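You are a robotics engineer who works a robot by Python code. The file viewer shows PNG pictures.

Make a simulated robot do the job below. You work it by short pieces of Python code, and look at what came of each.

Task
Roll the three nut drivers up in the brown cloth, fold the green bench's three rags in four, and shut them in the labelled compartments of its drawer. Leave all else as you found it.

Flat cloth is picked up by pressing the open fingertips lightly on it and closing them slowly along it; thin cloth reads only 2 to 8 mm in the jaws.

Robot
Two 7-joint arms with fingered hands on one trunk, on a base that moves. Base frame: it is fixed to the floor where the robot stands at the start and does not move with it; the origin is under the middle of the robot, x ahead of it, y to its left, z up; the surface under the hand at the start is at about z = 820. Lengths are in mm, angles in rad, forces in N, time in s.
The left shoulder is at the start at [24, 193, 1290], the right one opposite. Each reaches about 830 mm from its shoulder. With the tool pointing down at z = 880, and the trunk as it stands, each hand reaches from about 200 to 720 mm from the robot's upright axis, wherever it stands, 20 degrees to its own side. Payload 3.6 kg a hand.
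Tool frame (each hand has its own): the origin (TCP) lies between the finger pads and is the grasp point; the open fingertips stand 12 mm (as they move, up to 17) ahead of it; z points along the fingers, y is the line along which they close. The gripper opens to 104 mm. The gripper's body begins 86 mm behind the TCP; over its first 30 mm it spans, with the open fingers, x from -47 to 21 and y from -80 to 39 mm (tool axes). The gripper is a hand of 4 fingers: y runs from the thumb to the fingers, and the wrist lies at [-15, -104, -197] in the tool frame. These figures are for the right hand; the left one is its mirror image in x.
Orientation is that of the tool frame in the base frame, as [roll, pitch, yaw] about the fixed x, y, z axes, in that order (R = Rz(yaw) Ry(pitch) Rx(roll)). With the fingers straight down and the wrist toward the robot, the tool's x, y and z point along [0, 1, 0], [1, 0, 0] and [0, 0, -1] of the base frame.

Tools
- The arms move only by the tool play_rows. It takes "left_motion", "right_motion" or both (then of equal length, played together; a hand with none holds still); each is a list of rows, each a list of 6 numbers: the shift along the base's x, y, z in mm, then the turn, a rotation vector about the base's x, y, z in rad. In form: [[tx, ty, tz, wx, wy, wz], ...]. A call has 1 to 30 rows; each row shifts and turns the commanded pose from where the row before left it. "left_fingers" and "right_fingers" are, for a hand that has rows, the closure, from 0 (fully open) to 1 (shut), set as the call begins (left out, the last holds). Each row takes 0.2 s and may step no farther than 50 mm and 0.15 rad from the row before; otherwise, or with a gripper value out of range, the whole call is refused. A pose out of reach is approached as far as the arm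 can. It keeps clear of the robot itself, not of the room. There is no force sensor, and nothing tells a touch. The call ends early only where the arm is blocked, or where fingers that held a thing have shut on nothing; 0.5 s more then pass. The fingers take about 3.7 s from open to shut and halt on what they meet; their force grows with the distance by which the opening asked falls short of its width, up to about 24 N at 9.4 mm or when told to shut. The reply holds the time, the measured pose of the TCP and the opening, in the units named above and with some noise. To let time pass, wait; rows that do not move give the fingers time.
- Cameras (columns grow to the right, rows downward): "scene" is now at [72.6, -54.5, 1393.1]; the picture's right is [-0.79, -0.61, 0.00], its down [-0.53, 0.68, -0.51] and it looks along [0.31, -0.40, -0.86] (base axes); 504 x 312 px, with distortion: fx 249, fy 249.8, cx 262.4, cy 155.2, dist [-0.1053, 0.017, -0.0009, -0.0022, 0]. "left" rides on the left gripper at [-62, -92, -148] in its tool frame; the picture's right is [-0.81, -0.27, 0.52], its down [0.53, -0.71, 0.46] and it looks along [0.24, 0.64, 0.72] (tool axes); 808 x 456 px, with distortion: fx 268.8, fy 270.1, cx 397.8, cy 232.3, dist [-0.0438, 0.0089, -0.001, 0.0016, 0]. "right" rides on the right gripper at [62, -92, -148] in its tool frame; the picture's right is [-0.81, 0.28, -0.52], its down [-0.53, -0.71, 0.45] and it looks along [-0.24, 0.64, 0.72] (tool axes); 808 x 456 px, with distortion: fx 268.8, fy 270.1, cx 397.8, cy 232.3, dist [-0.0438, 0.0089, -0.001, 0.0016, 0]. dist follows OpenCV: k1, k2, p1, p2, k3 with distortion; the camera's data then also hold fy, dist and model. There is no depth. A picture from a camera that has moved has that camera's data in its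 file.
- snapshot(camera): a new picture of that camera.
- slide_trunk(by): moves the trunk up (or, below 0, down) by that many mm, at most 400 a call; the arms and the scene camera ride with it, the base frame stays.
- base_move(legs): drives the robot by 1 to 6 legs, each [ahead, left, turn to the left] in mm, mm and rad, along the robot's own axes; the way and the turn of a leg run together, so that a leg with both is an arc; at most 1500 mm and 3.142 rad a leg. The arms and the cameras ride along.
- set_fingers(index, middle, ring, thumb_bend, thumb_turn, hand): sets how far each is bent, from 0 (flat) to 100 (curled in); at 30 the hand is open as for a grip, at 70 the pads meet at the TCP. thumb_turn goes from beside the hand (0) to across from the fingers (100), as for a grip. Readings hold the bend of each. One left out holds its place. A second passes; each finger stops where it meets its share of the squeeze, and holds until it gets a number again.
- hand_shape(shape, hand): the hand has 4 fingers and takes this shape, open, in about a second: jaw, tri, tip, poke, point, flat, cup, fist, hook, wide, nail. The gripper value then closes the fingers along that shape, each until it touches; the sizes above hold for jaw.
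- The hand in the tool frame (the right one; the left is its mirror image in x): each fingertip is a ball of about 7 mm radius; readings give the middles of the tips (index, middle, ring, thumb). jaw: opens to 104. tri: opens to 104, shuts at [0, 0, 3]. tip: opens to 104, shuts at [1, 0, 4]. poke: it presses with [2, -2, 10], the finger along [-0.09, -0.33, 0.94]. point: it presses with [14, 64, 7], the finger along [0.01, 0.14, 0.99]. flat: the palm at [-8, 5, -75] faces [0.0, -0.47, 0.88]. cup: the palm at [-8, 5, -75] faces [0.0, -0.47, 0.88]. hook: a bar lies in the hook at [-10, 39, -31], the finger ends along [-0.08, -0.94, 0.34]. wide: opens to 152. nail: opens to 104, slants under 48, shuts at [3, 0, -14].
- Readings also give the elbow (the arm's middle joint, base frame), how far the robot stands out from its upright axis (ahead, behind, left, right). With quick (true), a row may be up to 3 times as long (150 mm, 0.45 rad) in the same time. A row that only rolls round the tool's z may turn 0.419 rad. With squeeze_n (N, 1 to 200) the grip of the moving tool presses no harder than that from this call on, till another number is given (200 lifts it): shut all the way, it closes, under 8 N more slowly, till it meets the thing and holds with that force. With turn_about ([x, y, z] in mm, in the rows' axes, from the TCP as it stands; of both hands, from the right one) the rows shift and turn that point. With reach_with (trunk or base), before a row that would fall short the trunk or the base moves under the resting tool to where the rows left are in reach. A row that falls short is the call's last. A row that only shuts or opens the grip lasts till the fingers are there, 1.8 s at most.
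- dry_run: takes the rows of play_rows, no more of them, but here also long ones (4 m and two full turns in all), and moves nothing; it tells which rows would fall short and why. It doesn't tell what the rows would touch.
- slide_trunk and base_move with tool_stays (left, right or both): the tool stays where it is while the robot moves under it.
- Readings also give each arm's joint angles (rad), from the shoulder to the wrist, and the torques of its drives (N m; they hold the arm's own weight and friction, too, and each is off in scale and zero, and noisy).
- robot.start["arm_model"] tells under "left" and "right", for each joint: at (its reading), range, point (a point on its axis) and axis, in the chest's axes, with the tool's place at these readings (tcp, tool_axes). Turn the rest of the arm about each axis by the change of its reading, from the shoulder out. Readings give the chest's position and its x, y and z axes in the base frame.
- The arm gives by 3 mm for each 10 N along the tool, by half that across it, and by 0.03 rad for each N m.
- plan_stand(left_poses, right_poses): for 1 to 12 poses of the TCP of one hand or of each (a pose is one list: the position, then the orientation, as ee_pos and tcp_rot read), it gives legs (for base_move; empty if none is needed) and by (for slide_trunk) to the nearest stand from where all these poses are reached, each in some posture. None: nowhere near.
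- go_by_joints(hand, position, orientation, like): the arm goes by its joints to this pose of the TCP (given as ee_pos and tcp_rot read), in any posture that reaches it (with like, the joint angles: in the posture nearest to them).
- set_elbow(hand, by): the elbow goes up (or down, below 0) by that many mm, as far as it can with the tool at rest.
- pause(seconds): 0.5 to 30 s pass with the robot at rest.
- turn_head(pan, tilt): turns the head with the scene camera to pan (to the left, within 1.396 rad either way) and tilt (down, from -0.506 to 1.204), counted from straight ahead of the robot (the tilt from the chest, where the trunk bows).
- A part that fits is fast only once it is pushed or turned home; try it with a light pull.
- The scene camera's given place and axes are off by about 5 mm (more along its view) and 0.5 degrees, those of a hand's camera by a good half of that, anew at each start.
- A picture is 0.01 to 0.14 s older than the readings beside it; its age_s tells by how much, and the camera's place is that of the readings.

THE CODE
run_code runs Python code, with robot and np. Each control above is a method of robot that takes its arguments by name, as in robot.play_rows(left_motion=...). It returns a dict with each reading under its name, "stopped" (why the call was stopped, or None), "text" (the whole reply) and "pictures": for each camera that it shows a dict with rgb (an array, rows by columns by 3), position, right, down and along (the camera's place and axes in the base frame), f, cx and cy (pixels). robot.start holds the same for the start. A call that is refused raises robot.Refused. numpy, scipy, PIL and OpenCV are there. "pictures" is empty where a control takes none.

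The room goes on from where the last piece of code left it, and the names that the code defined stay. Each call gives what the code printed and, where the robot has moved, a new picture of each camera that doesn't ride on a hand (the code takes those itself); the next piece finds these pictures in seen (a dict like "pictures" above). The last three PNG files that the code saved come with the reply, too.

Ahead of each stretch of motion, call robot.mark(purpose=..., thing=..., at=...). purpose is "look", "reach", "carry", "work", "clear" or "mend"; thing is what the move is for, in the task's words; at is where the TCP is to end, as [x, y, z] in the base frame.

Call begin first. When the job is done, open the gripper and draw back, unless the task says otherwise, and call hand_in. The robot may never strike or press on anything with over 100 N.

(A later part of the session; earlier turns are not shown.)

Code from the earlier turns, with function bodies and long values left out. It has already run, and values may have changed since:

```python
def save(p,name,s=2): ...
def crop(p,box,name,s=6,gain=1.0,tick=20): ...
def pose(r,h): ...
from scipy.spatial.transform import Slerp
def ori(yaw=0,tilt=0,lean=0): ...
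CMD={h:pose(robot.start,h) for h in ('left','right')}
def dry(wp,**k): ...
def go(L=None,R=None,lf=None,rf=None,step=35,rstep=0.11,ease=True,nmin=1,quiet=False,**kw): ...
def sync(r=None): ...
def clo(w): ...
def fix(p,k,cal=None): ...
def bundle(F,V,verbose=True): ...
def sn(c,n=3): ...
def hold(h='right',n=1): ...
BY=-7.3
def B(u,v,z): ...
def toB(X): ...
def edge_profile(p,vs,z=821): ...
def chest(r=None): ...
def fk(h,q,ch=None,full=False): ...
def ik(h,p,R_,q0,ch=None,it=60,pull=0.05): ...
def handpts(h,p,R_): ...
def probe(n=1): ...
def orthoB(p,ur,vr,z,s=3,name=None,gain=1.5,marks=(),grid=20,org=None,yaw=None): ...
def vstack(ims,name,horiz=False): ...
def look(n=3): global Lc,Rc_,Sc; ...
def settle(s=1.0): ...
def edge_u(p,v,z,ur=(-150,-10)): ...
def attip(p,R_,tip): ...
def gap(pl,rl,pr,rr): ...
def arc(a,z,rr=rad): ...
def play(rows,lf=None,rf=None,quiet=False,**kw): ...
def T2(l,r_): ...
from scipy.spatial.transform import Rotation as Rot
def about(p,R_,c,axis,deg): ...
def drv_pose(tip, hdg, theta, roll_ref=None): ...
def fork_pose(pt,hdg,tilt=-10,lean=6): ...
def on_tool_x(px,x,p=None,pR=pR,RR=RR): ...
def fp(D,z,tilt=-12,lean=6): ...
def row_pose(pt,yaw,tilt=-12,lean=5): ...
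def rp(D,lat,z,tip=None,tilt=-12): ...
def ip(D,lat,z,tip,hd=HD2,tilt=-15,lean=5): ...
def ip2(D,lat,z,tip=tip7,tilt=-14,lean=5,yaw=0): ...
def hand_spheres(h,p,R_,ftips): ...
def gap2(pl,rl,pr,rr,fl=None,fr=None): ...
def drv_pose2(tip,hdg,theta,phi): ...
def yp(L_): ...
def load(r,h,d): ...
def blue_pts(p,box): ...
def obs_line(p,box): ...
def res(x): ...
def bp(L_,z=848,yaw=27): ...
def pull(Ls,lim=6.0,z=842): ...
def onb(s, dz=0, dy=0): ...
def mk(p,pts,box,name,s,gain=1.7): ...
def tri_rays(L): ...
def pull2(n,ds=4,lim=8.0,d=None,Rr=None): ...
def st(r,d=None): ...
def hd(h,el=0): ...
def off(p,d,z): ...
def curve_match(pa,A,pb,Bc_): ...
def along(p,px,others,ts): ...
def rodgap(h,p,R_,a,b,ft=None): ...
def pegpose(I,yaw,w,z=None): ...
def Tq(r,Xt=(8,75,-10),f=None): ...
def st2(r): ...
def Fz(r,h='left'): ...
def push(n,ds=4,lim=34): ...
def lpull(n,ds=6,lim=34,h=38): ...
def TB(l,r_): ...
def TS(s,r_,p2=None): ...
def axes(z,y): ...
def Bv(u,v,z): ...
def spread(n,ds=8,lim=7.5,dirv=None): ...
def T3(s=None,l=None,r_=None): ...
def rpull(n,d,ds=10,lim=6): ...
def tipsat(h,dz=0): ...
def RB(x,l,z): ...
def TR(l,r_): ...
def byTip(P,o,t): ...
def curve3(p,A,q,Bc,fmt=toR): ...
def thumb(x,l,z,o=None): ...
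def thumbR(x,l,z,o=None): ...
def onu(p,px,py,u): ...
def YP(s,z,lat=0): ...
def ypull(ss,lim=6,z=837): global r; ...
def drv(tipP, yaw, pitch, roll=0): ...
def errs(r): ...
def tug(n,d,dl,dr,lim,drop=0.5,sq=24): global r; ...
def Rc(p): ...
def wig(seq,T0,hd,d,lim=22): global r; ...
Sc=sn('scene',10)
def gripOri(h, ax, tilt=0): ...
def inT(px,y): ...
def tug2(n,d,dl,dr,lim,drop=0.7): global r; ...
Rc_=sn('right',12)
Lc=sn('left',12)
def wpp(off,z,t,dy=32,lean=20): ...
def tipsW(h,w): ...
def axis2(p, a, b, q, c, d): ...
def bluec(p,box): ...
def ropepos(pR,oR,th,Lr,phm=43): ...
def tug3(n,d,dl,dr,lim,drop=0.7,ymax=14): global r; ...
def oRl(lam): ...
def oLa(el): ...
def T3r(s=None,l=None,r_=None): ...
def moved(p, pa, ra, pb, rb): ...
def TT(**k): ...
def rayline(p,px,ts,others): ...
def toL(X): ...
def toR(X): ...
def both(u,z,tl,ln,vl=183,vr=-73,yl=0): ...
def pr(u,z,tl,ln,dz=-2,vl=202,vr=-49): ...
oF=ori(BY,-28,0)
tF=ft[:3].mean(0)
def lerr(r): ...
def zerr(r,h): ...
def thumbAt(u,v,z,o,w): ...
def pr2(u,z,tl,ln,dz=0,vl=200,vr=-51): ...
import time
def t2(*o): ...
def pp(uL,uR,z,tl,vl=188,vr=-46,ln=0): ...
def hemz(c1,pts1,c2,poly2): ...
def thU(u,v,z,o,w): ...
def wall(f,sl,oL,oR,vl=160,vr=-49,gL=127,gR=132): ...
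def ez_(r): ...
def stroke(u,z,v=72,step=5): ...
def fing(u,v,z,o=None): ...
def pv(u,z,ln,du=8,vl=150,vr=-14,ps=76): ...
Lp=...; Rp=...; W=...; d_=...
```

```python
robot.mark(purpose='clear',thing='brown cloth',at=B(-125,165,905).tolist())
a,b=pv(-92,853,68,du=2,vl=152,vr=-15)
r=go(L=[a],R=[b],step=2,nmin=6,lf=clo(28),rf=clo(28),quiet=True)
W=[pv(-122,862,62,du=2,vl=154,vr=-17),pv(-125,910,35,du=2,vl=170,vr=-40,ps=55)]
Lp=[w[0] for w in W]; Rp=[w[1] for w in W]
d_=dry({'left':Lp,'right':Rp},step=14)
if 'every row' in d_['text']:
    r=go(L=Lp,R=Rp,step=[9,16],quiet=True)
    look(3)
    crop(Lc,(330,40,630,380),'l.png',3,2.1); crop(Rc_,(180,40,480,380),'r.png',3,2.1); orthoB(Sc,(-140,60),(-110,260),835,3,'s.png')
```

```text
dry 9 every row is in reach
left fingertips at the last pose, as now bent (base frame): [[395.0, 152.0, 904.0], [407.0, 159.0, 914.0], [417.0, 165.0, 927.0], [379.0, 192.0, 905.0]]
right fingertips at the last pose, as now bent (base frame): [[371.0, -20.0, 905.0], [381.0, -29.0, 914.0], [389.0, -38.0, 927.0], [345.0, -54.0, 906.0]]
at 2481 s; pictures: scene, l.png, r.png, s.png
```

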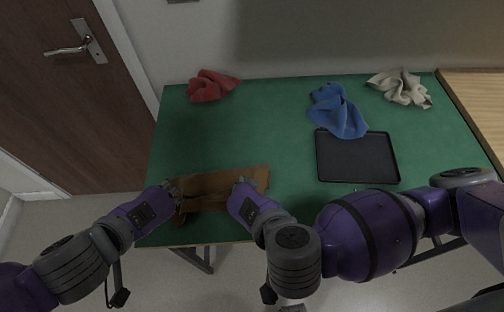

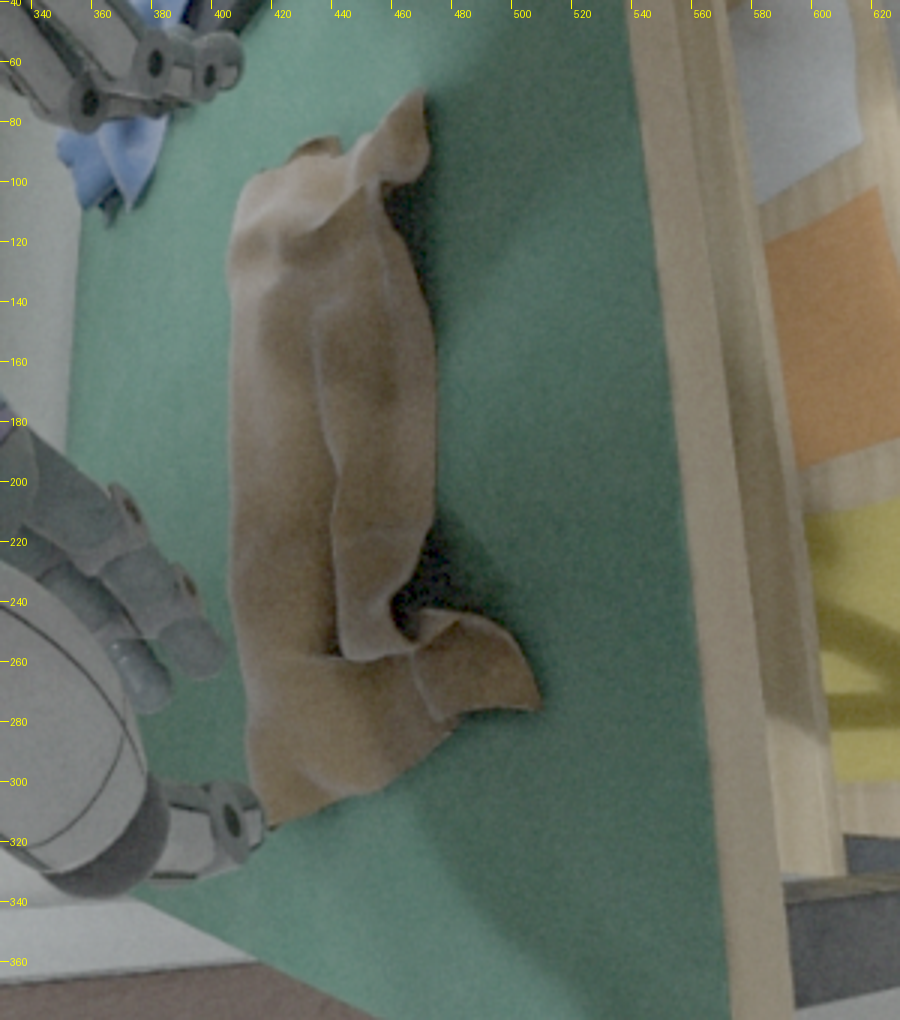

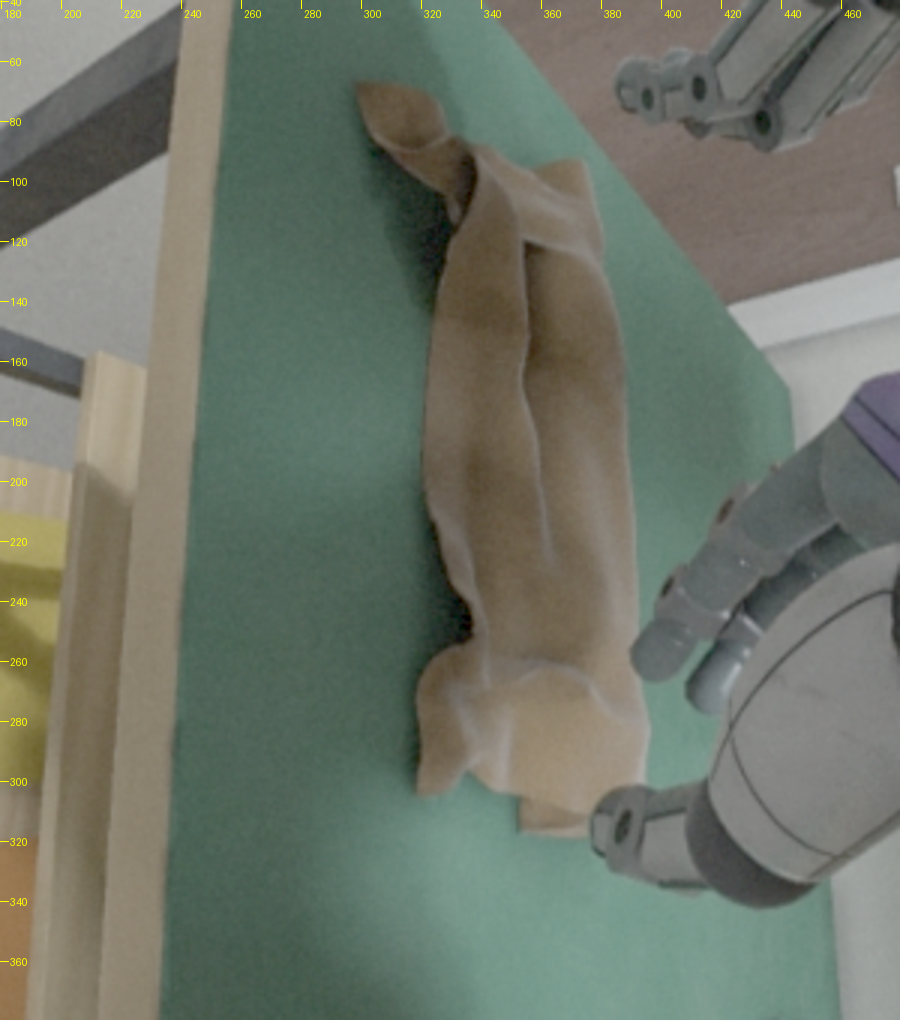

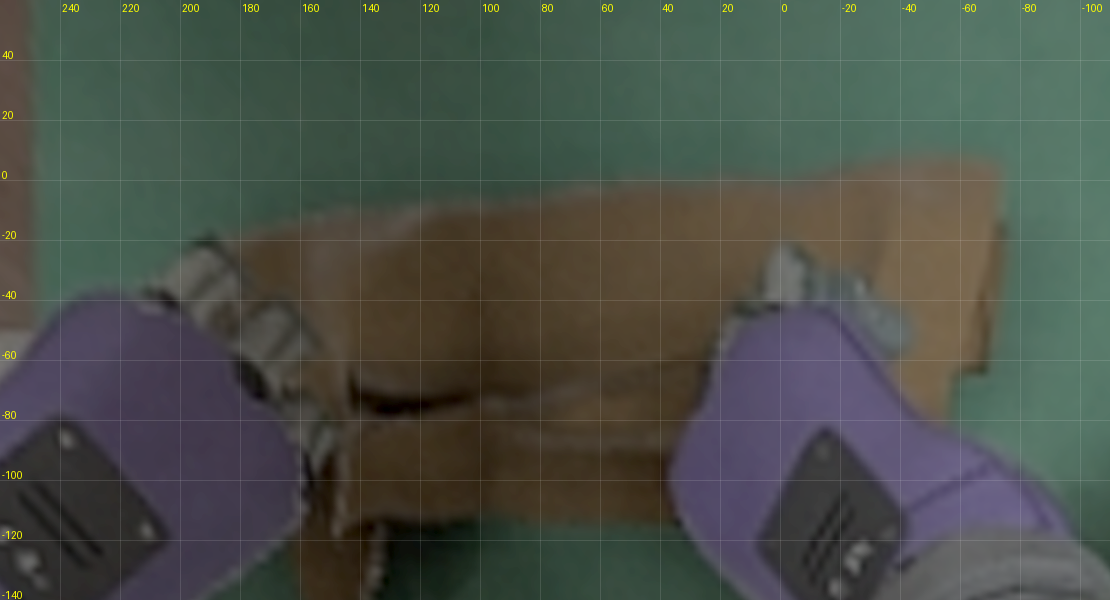

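```python
oR=ori(BY+34,0,68)
Lp=[(B(-122,150,945),ori(BY-25,-18,12)),(B(-100,80,945),oF)]
Rp=[(B(-70,-105,945),ori(BY+40,-4,20)),(B(75,-146,910),oR)]
d_=dry({'left':Lp,'right':Rp},step=30)
if 'every row' in d_['text']:
    robot.mark(purpose='reach',thing='brown cloth',at=Lp[-1][0].tolist())
    r=go(L=Lp,R=Rp,step=30,quiet=True)
    r=robot.hand_shape(shape='flat',hand='left')
    r=robot.set_fingers(hand='left',index=1,middle=0,ring=1,thumb_bend=12,thumb_turn=0); LAST=r
    robot.mark(purpose='work',thing='brown cloth',at=byTip(B(-10,72,842),oF,tF).tolist())
    r=go(L=[(byTip(B(-10,72,856),oF,tF),oF)],step=16,quiet=True); print(r['left_bend'])
    z=846.5; e=0
    while e<1.7 and z>838:
        z-=2.5; r=stroke(-10,z); e=ez_(r)
    look(3)
    crop(Rc_,(220,220,440,440),'r.png',5,2.0); orthoB(Sc,(-160,60),(-110,260),835,3,'s.png')
```

```text
dry 20 every row is in reach
left fingertips at the last pose, as now bent (base frame): [[419.0, 71.0, 951.0], [421.0, 88.0, 951.0], [421.0, 105.0, 954.0], [381.0, 82.0, 931.0]]
right fingertips at the last pose, as now bent (base frame): [[560.0, -153.0, 914.0], [563.0, -158.0, 898.0], [567.0, -167.0, 884.0], [523.0, -175.0, 909.0]]
[1.0, 0.0, 1.0, 15.0, 0.0]
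-10 844.0 err [ 0.2  0.9 -0.8] [0.0, 0.0, 1.0] None
-10 841.5 err [ 0.1  0.7 -0.4] [0.0, 0.0, 1.0] None
-10 839.0 err [0.1 0.8 0.4] [0.0, 0.0, 1.0] None
-10 836.5 err [0.3 0.8 1.1] [0.0, 0.0, 0.0] None
at 2494 s; pictures: scene, r.png, s.png
```

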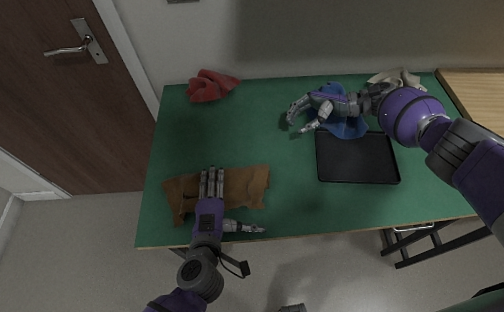

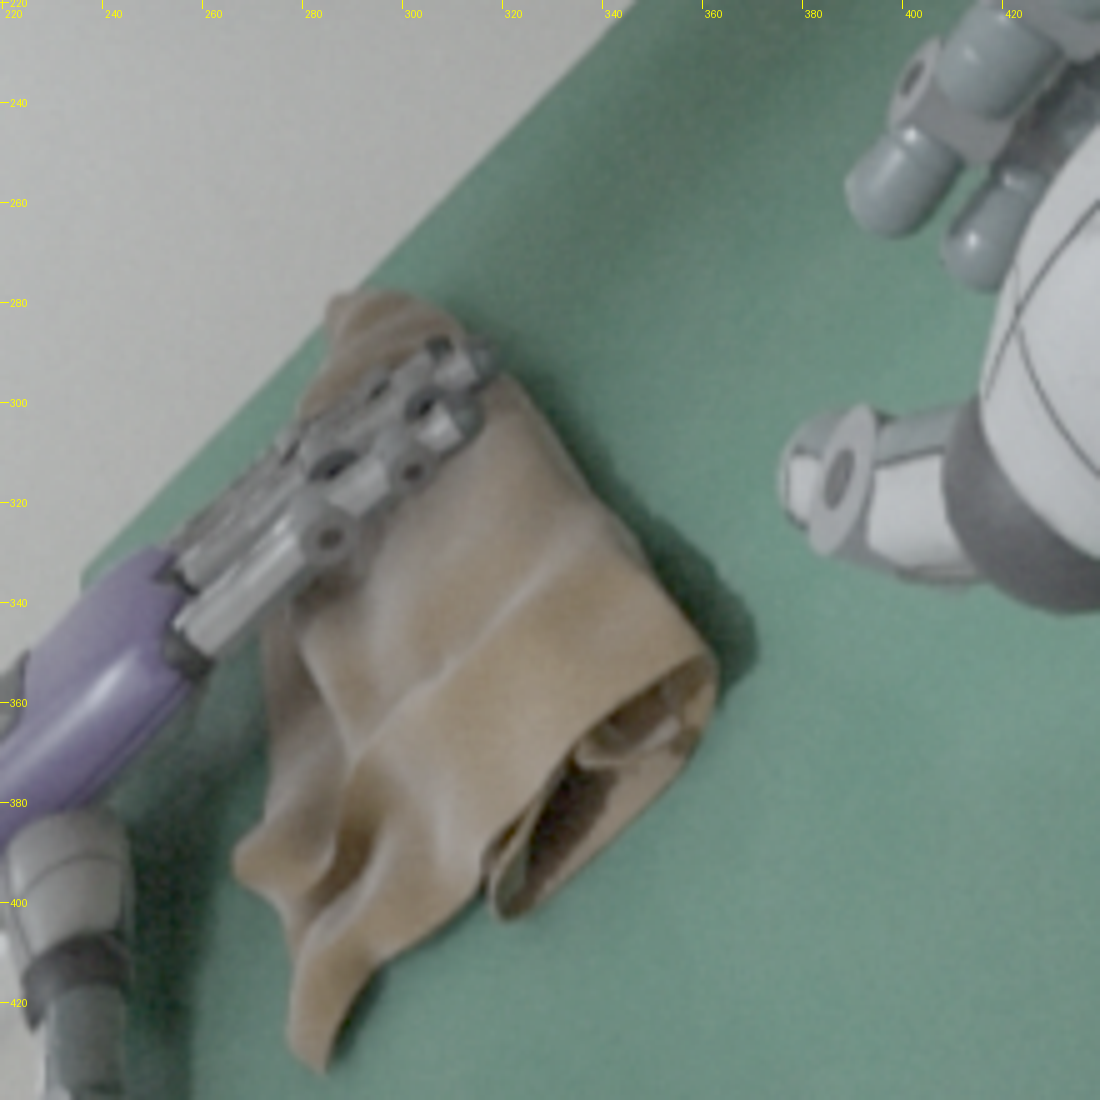

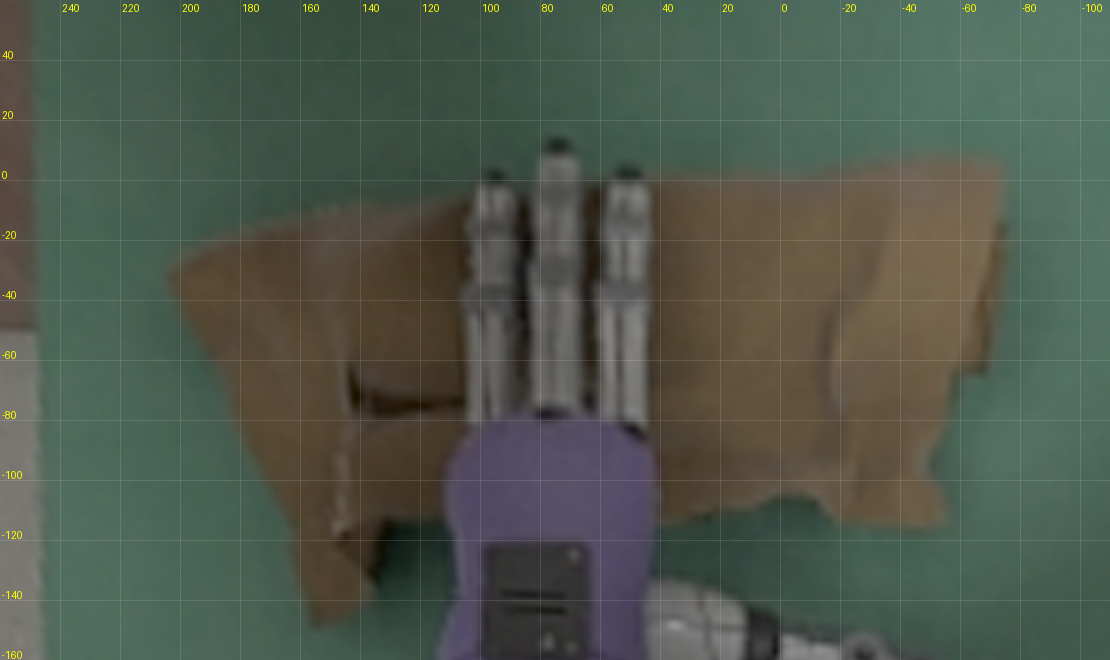

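```python
robot.mark(purpose='work',thing='brown cloth',at=byTip(B(60,74,836),oF,tF).tolist())
r=stroke(25,836,74); r=stroke(60,836,76)
look(3)
crop(Rc_,(220,220,440,440),'r.png',5,2.0); orthoB(Sc,(-140,80),(-110,260),835,3,'s.png')
```

```text
25 836 err [ 1.   0.2 -0.5] [0.0, 0.0, 1.0] None
60 836 err [ 0.6  0.1 -1.5] [1.0, 0.0, 1.0] None
at 2498 s; pictures: scene, r.png, s.png
```

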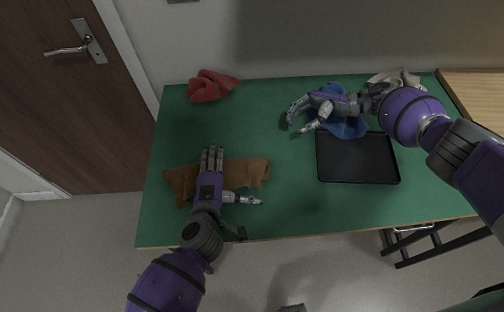

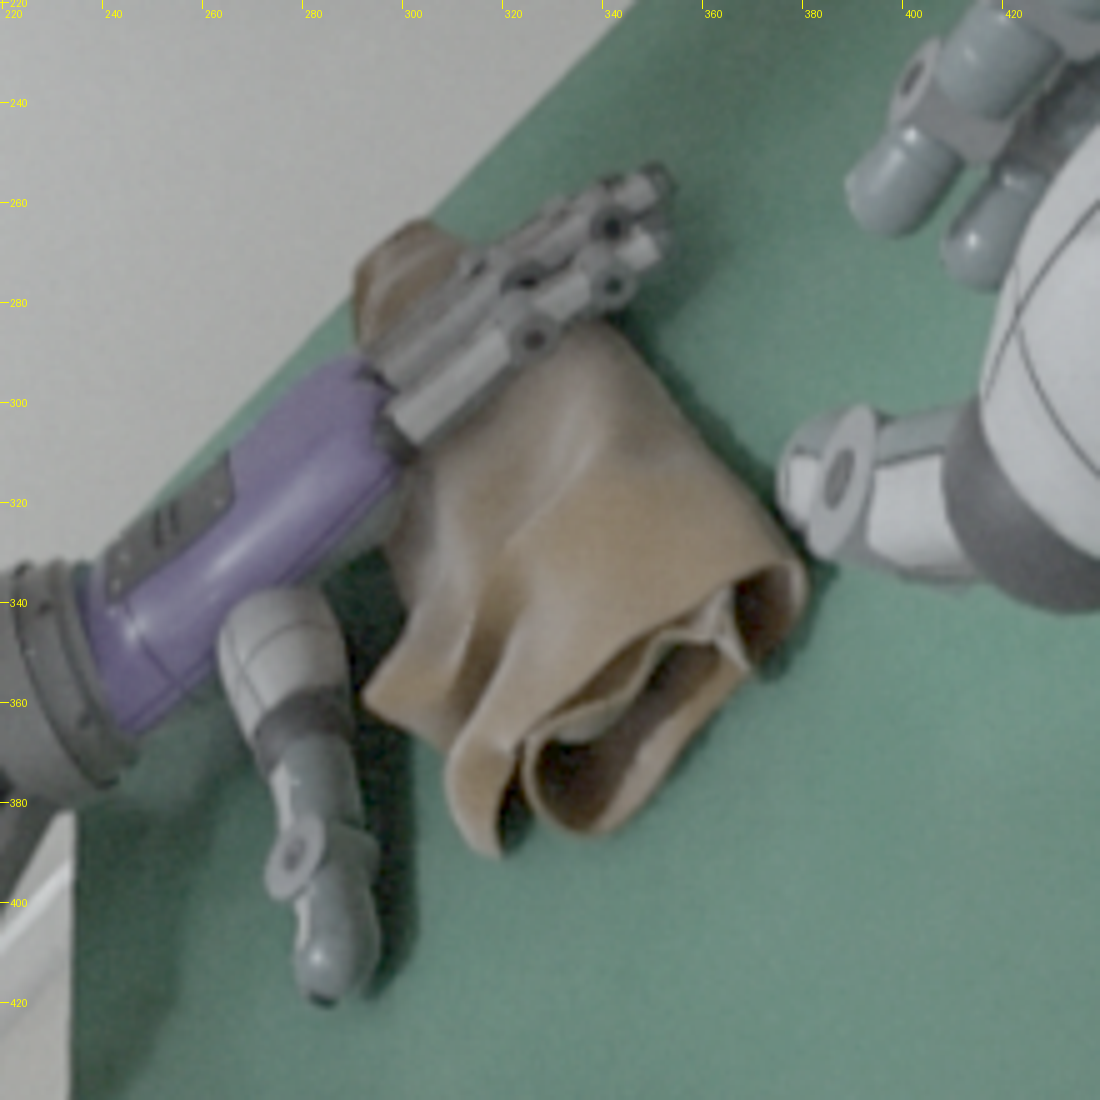

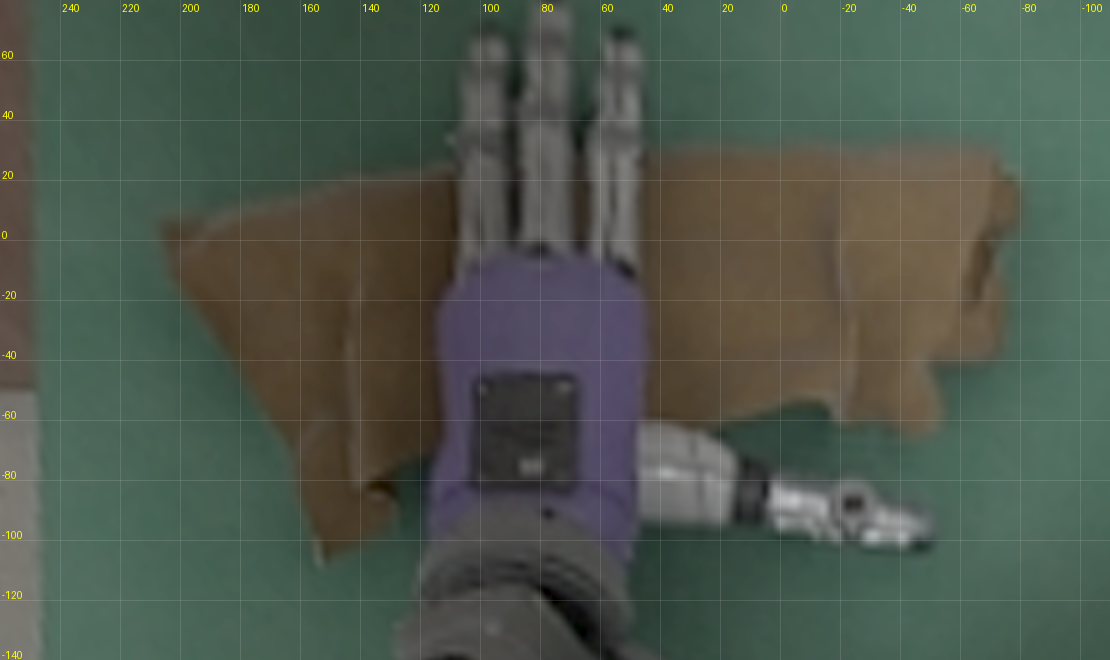

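```python
def rollstroke(u0,u1,v,z0,z1,zup=862,R=None):
    p=toB(CMD['left'][0]+oF.apply(tF))
    Lp=[(byTip(B(p[0]-3,p[1],zup),oF,tF),oF),(byTip(B(u0+3,v,zup),oF,tF),oF),(byTip(B(u0,v,z0),oF,tF),oF)]
    kw={}
    if R is not None:
        p0,o0=CMD['right']; kw['R']=[(p0+(R[0]-p0)*t,Slerp([0,1],Rot.concatenate([o0,R[1]]))(t)) for t in (0.2,0.75,1)]
    r=go(L=Lp,step=[9,16,7],quiet=True,**kw); print('down',round(ez_(r),1),r['left_bend'][:3],r['stopped'])
    r=stroke(u1,z1,v)
    return r
robot.mark(purpose='work',thing='brown cloth',at=byTip(B(85,82,836),oF,tF).tolist())
r=rollstroke(18,82,82,836.5,835.5,R=(B(120,-146,910),ori(BY+26,0,68)))
look(3)
crop(Rc_,(220,220,440,440),'r.png',5,2.0); orthoB(Sc,(-110,110),(-110,260),835,3,'s.png')
```

```text
down 0.5 [0.0, 0.0, 1.0] None
82 835.5 err [ 0.2  0.2 -1.3] [1.0, 0.0, 1.0] None
at 2504 s; pictures: scene, r.png, s.png
```

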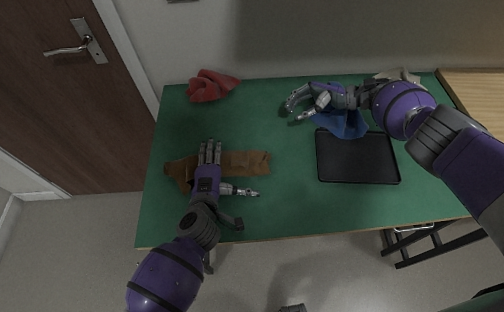

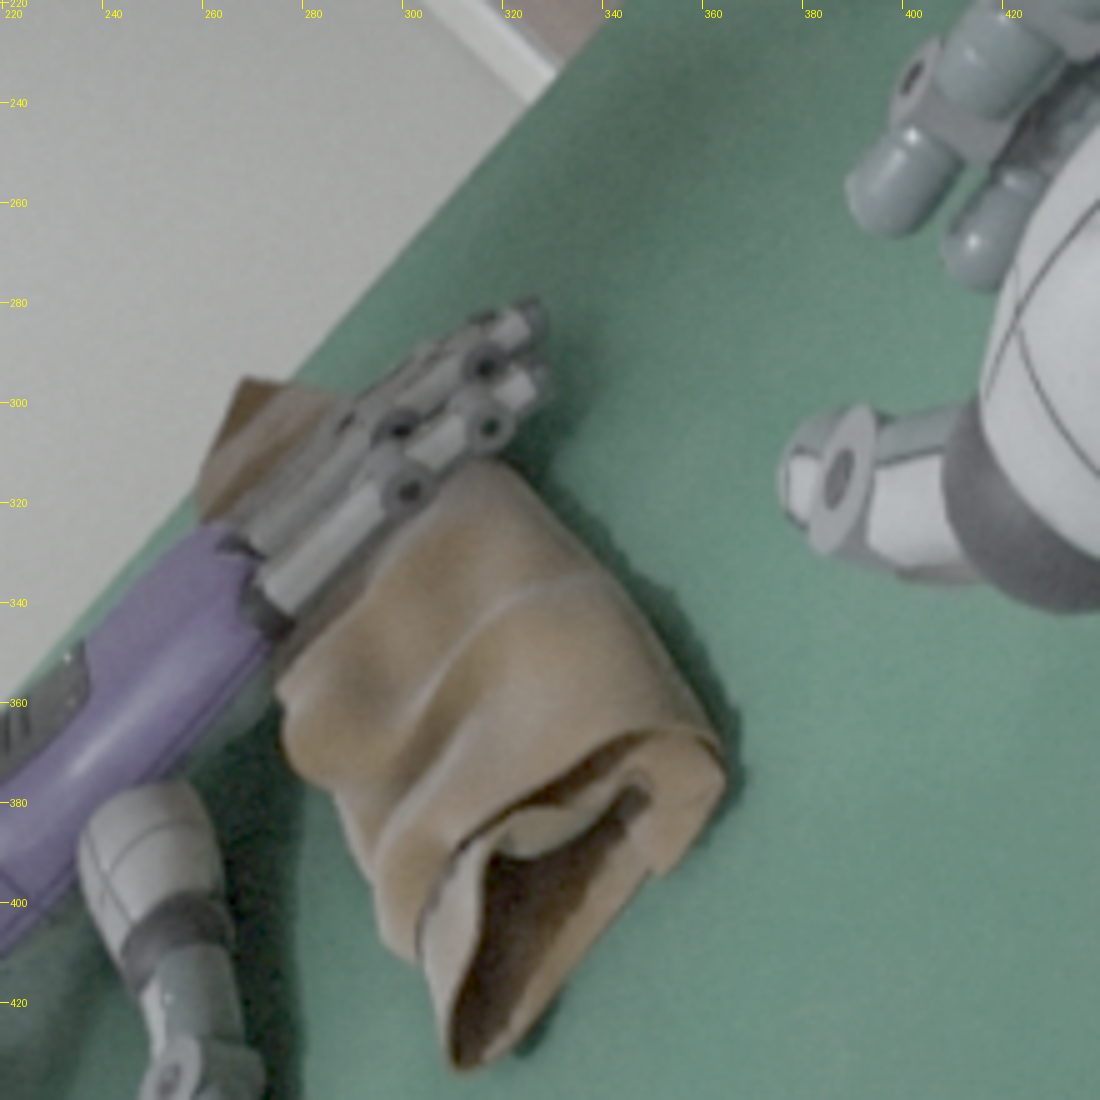

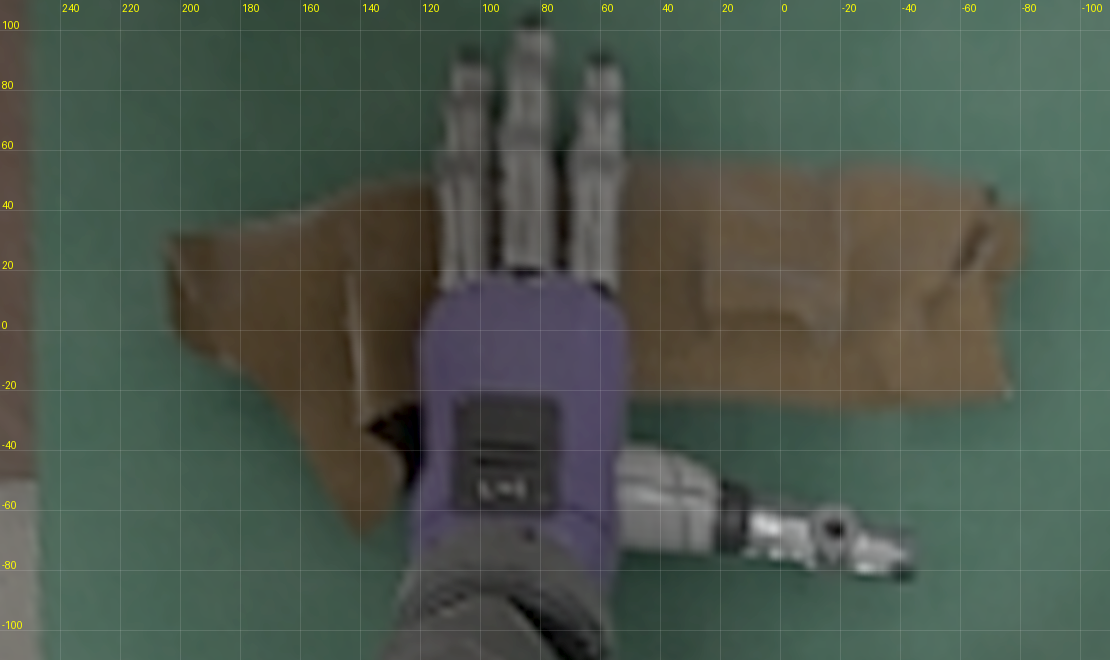

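```python
robot.mark(purpose='work',thing='brown cloth',at=byTip(B(100,98,836),oF,tF).tolist())
r=rollstroke(28,100,98,836,835,zup=866)
look(3)
crop(Rc_,(220,220,440,440),'r.png',5,2.0); orthoB(Sc,(-80,140),(-110,260),835,3,'s.png')
```

```text
down 0.5 [0.0, 0.0, 0.0] None
100 835 err [ 0.9 -0.7 -2.4] [1.0, 0.0, 1.0] None
at 2511 s; pictures: scene, r.png, s.png
```

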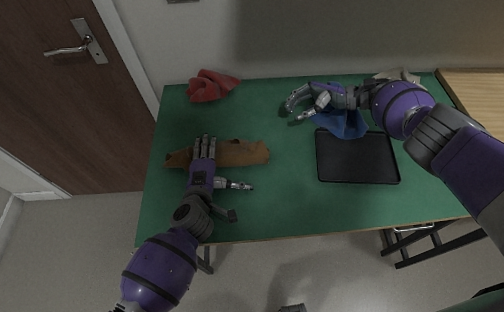

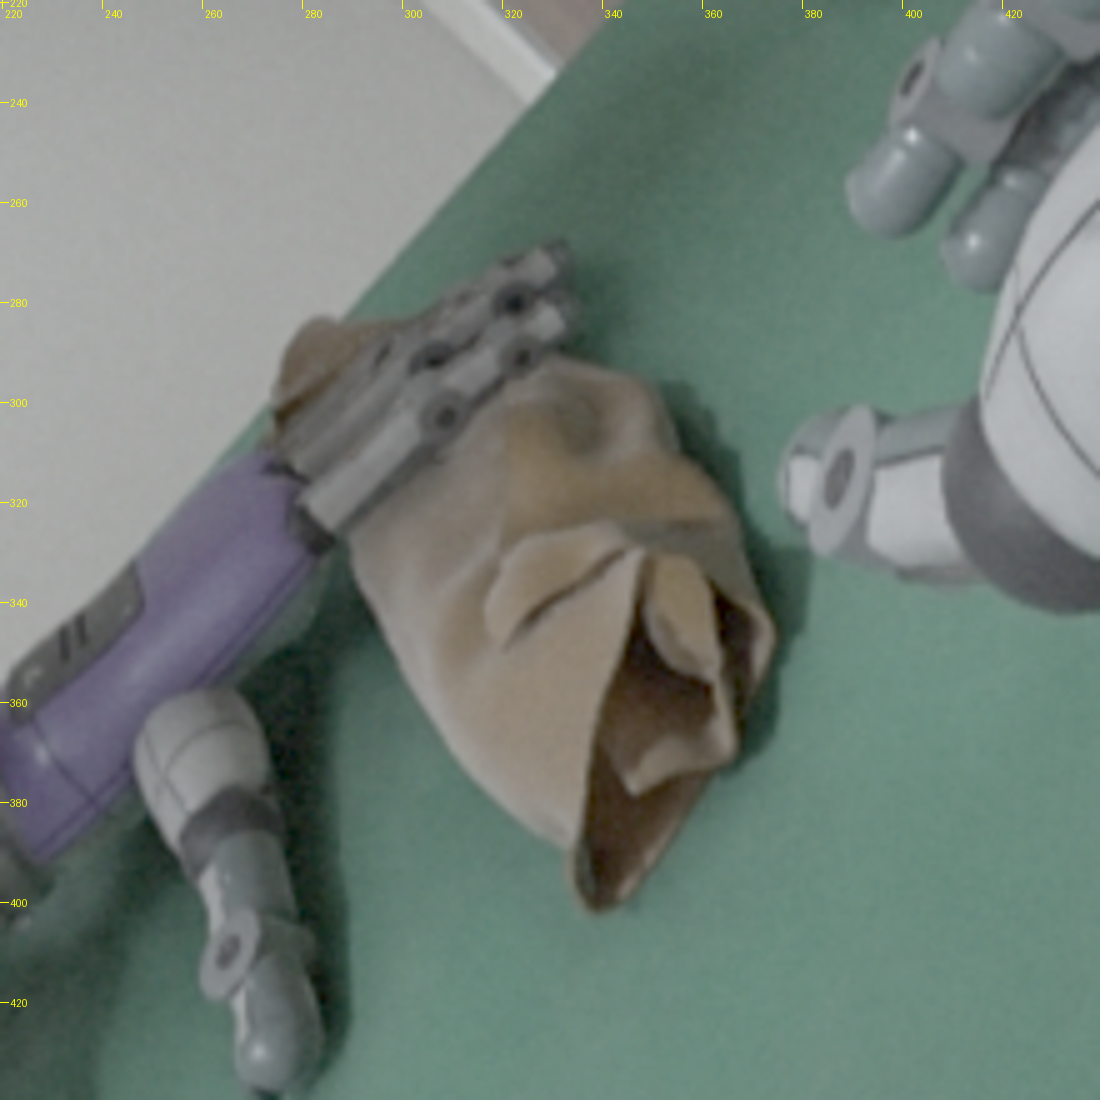

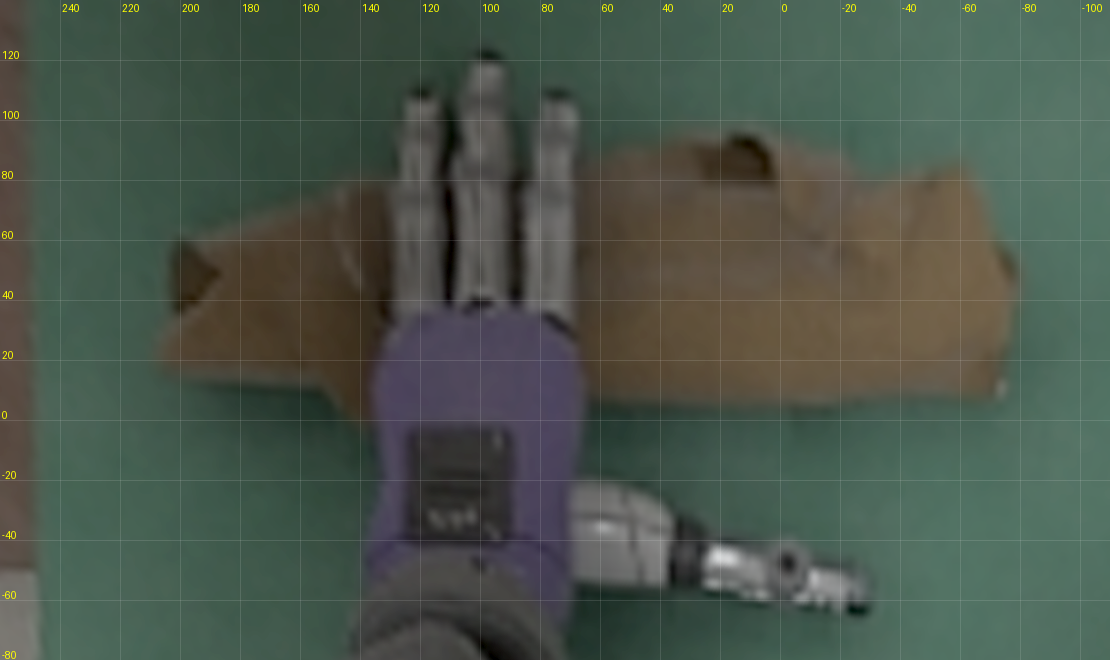

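```python
robot.mark(purpose='clear',thing='brown cloth',at=B(-40,150,930).tolist())
r=go(L=[(byTip(B(98,98,870),oF,tF),oF),(B(-45,165,935),oF)],step=[10,25],quiet=True)
look(4)
crop(Rc_,(240,230,420,420),'r.png',6,2.0); orthoB(Sc,(-60,140),(-110,260),835,3,'s.png'); crop(Lc,(340,150,680,380),'l.png',4,2.0)
```

```text
at 2514 s; pictures: scene, r.png, s.png, l.png
```

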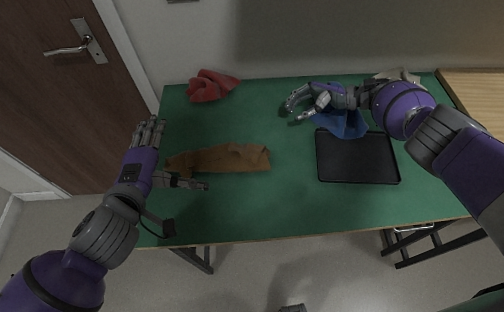

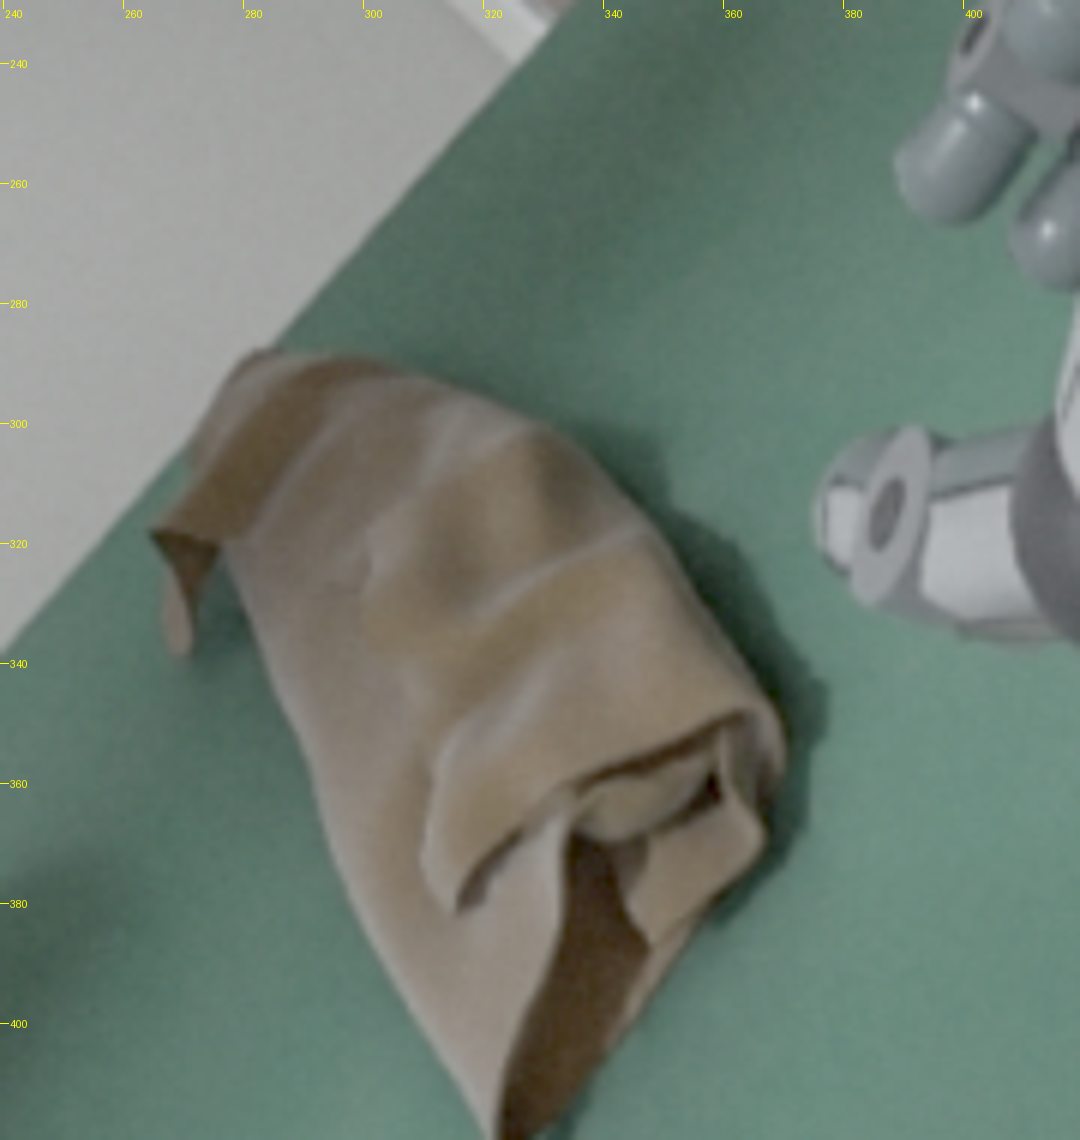

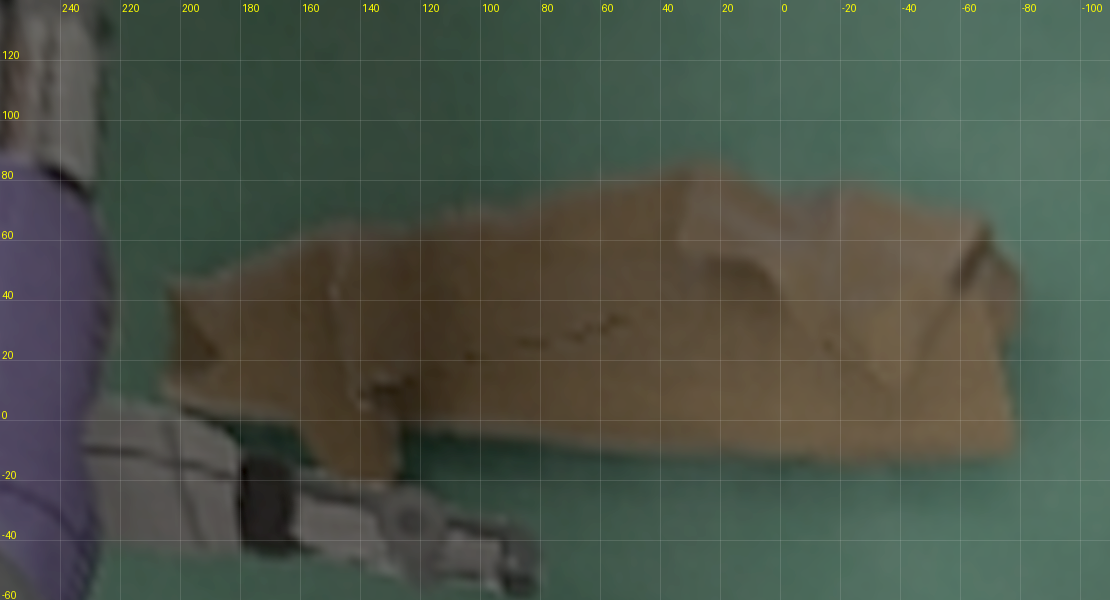

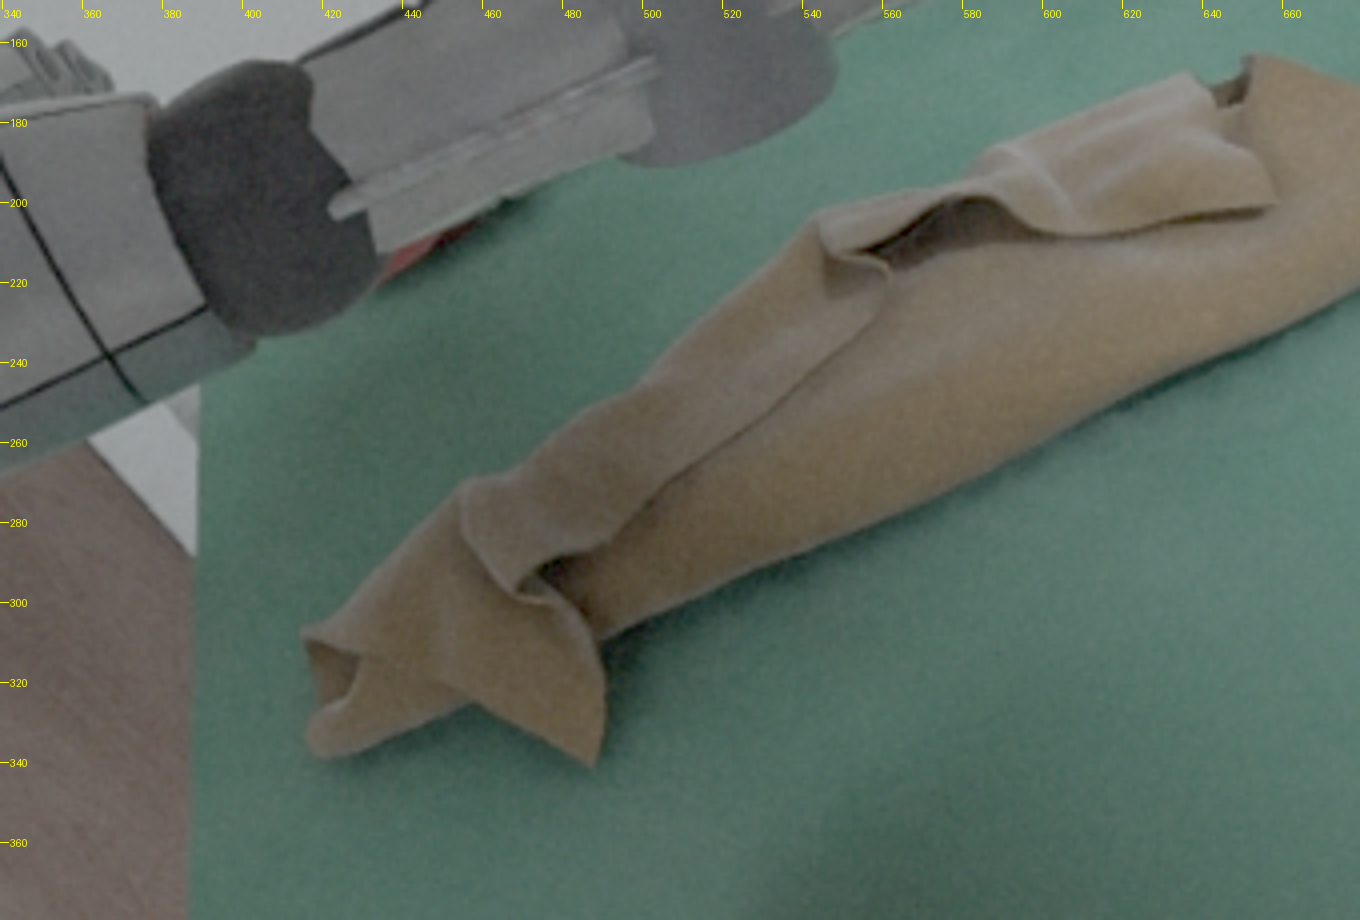

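```python
print(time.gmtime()[3:5])
def P6(p,o): return list(map(float,p))+list(map(float,o.as_euler('xyz')))
for name,o in [('thumb below -80',ori(BY,-80,0)),('thumb below -80 yaw-20',ori(BY-20,-80,0)),('thumb above',ori(BY,-90,0)*Rot.from_euler('z',180,degrees=True)),('thumb above 10 down',ori(BY,-100,0)*Rot.from_euler('z',180,degrees=True))]:
    ps=[P6(B(u,-450,738),o) for u in (-230,-173,-300,-450)]
    try:
        s=robot.plan_stand(right_poses=ps); print(name,{k:s[k] for k in s if k in('legs','by')}, s['text'][:200])
    except Exception as e: print(name,e)
```

```text
(19, 24)
thumb below -80 {'legs': [[-75.0, 0.0, 0.0]], 'by': -300.0} legs: [[-75.0, 0.0, 0.0]]
by: -300.0
thumb below -80 yaw-20 {'legs': [], 'by': -400.0} legs: []
by: -400.0
thumb above {'legs': [], 'by': -200.0} legs: []
by: -200.0
thumb above 10 down {'legs': [], 'by': -200.0} legs: []
by: -200.0
at 2514 s; pictures: scene
```

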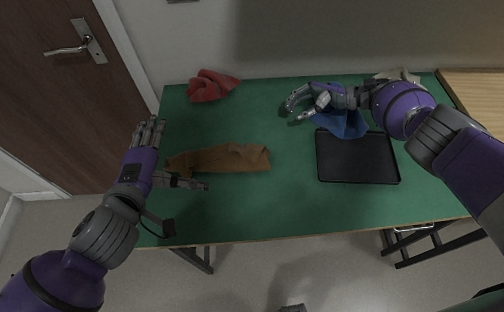

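```python
def oT(tl=-90,yaw=0,roll=180): return ori(BY+yaw,tl,0)*Rot.from_euler('z',roll,degrees=True)
for tl in (-80,-90):
  for sg in (1,-1):
    W=[(B(-60,-260,960),ori(BY+10,-30,30) if sg==1 else ori(BY+10,-40,0)),(B(-260,-420,900),oT(-70,0,-70*sg)),(B(-270,-450,800),oT(tl,0,-140*sg)),(B(-235,-450,738),oT(tl,0,-179.9*sg)),(B(-168,-450,738),oT(tl)),(B(-450,-450,738),oT(tl))]
    print(tl,sg); d_=dry({'right':W},step=45,rstep=0.14)
print(np.round(oT(-90,0,-70).as_matrix(),2), np.round(CMD['right'][1].as_matrix(),2))
```

```text
-80 1
dry 28 right hand would fall short: row 15, 16, 17, 18, 19, 20, 21, 22, 23, 24, 25, 26, 27, 28 (row 15: joint 6, 7 at its end (1 is at the shoulder); short by 19.0 mm and 0.227 rad; another posture of the arm reaches the last pose; with reach_with the robot looks for a place from which the rows are in reach)
right fingertips at the last pose, as now bent (base frame): [[-16.0, -408.0, 717.0], [-14.0, -391.0, 717.0], [-15.0, -374.0, 717.0], [-9.0, -403.0, 759.0]]
-80 -1
dry 30 every row is in reach
right fingertips at the last pose, as now bent (base frame): [[-16.0, -408.0, 717.0], [-14.0, -391.0, 717.0], [-16.0, -374.0, 717.0], [-9.0, -403.0, 759.0]]
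-90 1
dry 29 right hand would fall short: row 15, 16, 17, 18, 19, 20, 21, 22, 23, 24, 25, 26, 27, 28, 29 (row 15: joint 6, 7 at its end (1 is at the shoulder); short by 19.0 mm and 0.227 rad; another posture of the arm reaches the last pose; with reach_with the robot looks for a place from which the rows are in reach)
right fingertips at the last pose, as now bent (base frame): [[-12.0, -409.0, 717.0], [-10.0, -392.0, 717.0], [-12.0, -375.0, 717.0], [-13.0, -403.0, 760.0]]
-90 -1
dry 30 every row is in reach
right fingertips at the last pose, as now bent (base frame): [[-12.0, -409.0, 717.0], [-10.0, -392.0, 717.0], [-12.0, -374.0, 717.0], [-13.0, -403.0, 760.0]]
[[ 0.04  0.12  0.99]
 [ 0.34  0.93 -0.13]
 [-0.94  0.34 -0.  ]] [[-0.12  0.95 -0.3 ]
 [ 0.35  0.32  0.88]
 [ 0.93 -0.   -0.37]]
at 2514 s; pictures: scene
```

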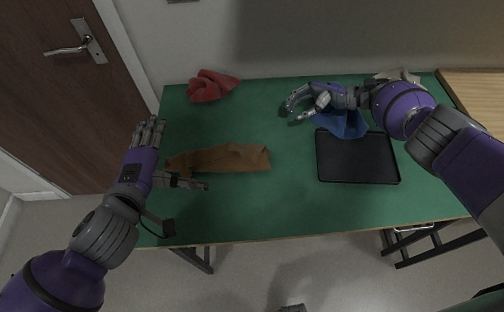

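```python
look(2)
save(Sc,'s.png',2)
save(Rc_,'r.png',1)
print(LAST['text'][:1500])
```

```text
clock: 2513.5
left_ee_pos: [464.6, 156.3, 933.0]
left_tcp_rot: [2.653, 0.0, 1.442]
left_gripper_width: 164.6
left_shape: fingers
left_bend: [1.0, 0.0, 1.0, 10.0, 1.0]
left_fingertips: [[-12.4, 94.9, -23.4], [11.1, 105.5, -20.3], [32.0, 97.0, -23.9], [-107.8, -42.2, -87.3]]
left_joint angles: [0.096, 0.744, -0.52, 2.276, -0.298, -0.871, 0.955]
left_joint torques: [4.4, 2.98, 4.22, 5.59, -0.29, 0.58, -0.12]
left_elbow: [73.0, 393.0, 1046.0]
right_ee_pos: [588.2, -173.6, 910.0]
right_tcp_rot: [3.137, -1.19, 1.907]
right_gripper_width: 28.0
right_shape: jaw
right_bend: [59.0, 59.0, 60.0, 59.0, 100.0]
right_fingertips: [[6.2, 20.8, 3.8], [-11.1, 20.5, 4.0], [-27.1, 20.9, -0.2], [-0.5, -22.2, 3.5]]
right_joint angles: [1.086, 0.487, -0.911, 0.41, 2.442, -1.281, -0.646]
right_joint torques: [13.19, 5.81, 2.41, 3.02, 0.91, -0.22, -0.13]
right_elbow: [308.0, -318.0, 1111.0]
left joints allow a turn about the tool's z of: [1.222, -1.047]
trunk travel left (down, up): [-509.0, 27.0]
robot x, y, heading: [55.7, -4.3, -0.001]
stands out: [600.0, 260.0, 470.0, 440.0]
chest position: [61.3, -0.0, 1291.5]
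chest axes: [[0.9724, -0.0001, -0.2333], [0.0001, 1.0, 0.0], [0.2333, 0.0, 0.9724]]
head pan, tilt: [-0.201, 1.0]
at 2514 s; pictures: s.png, r.png
```

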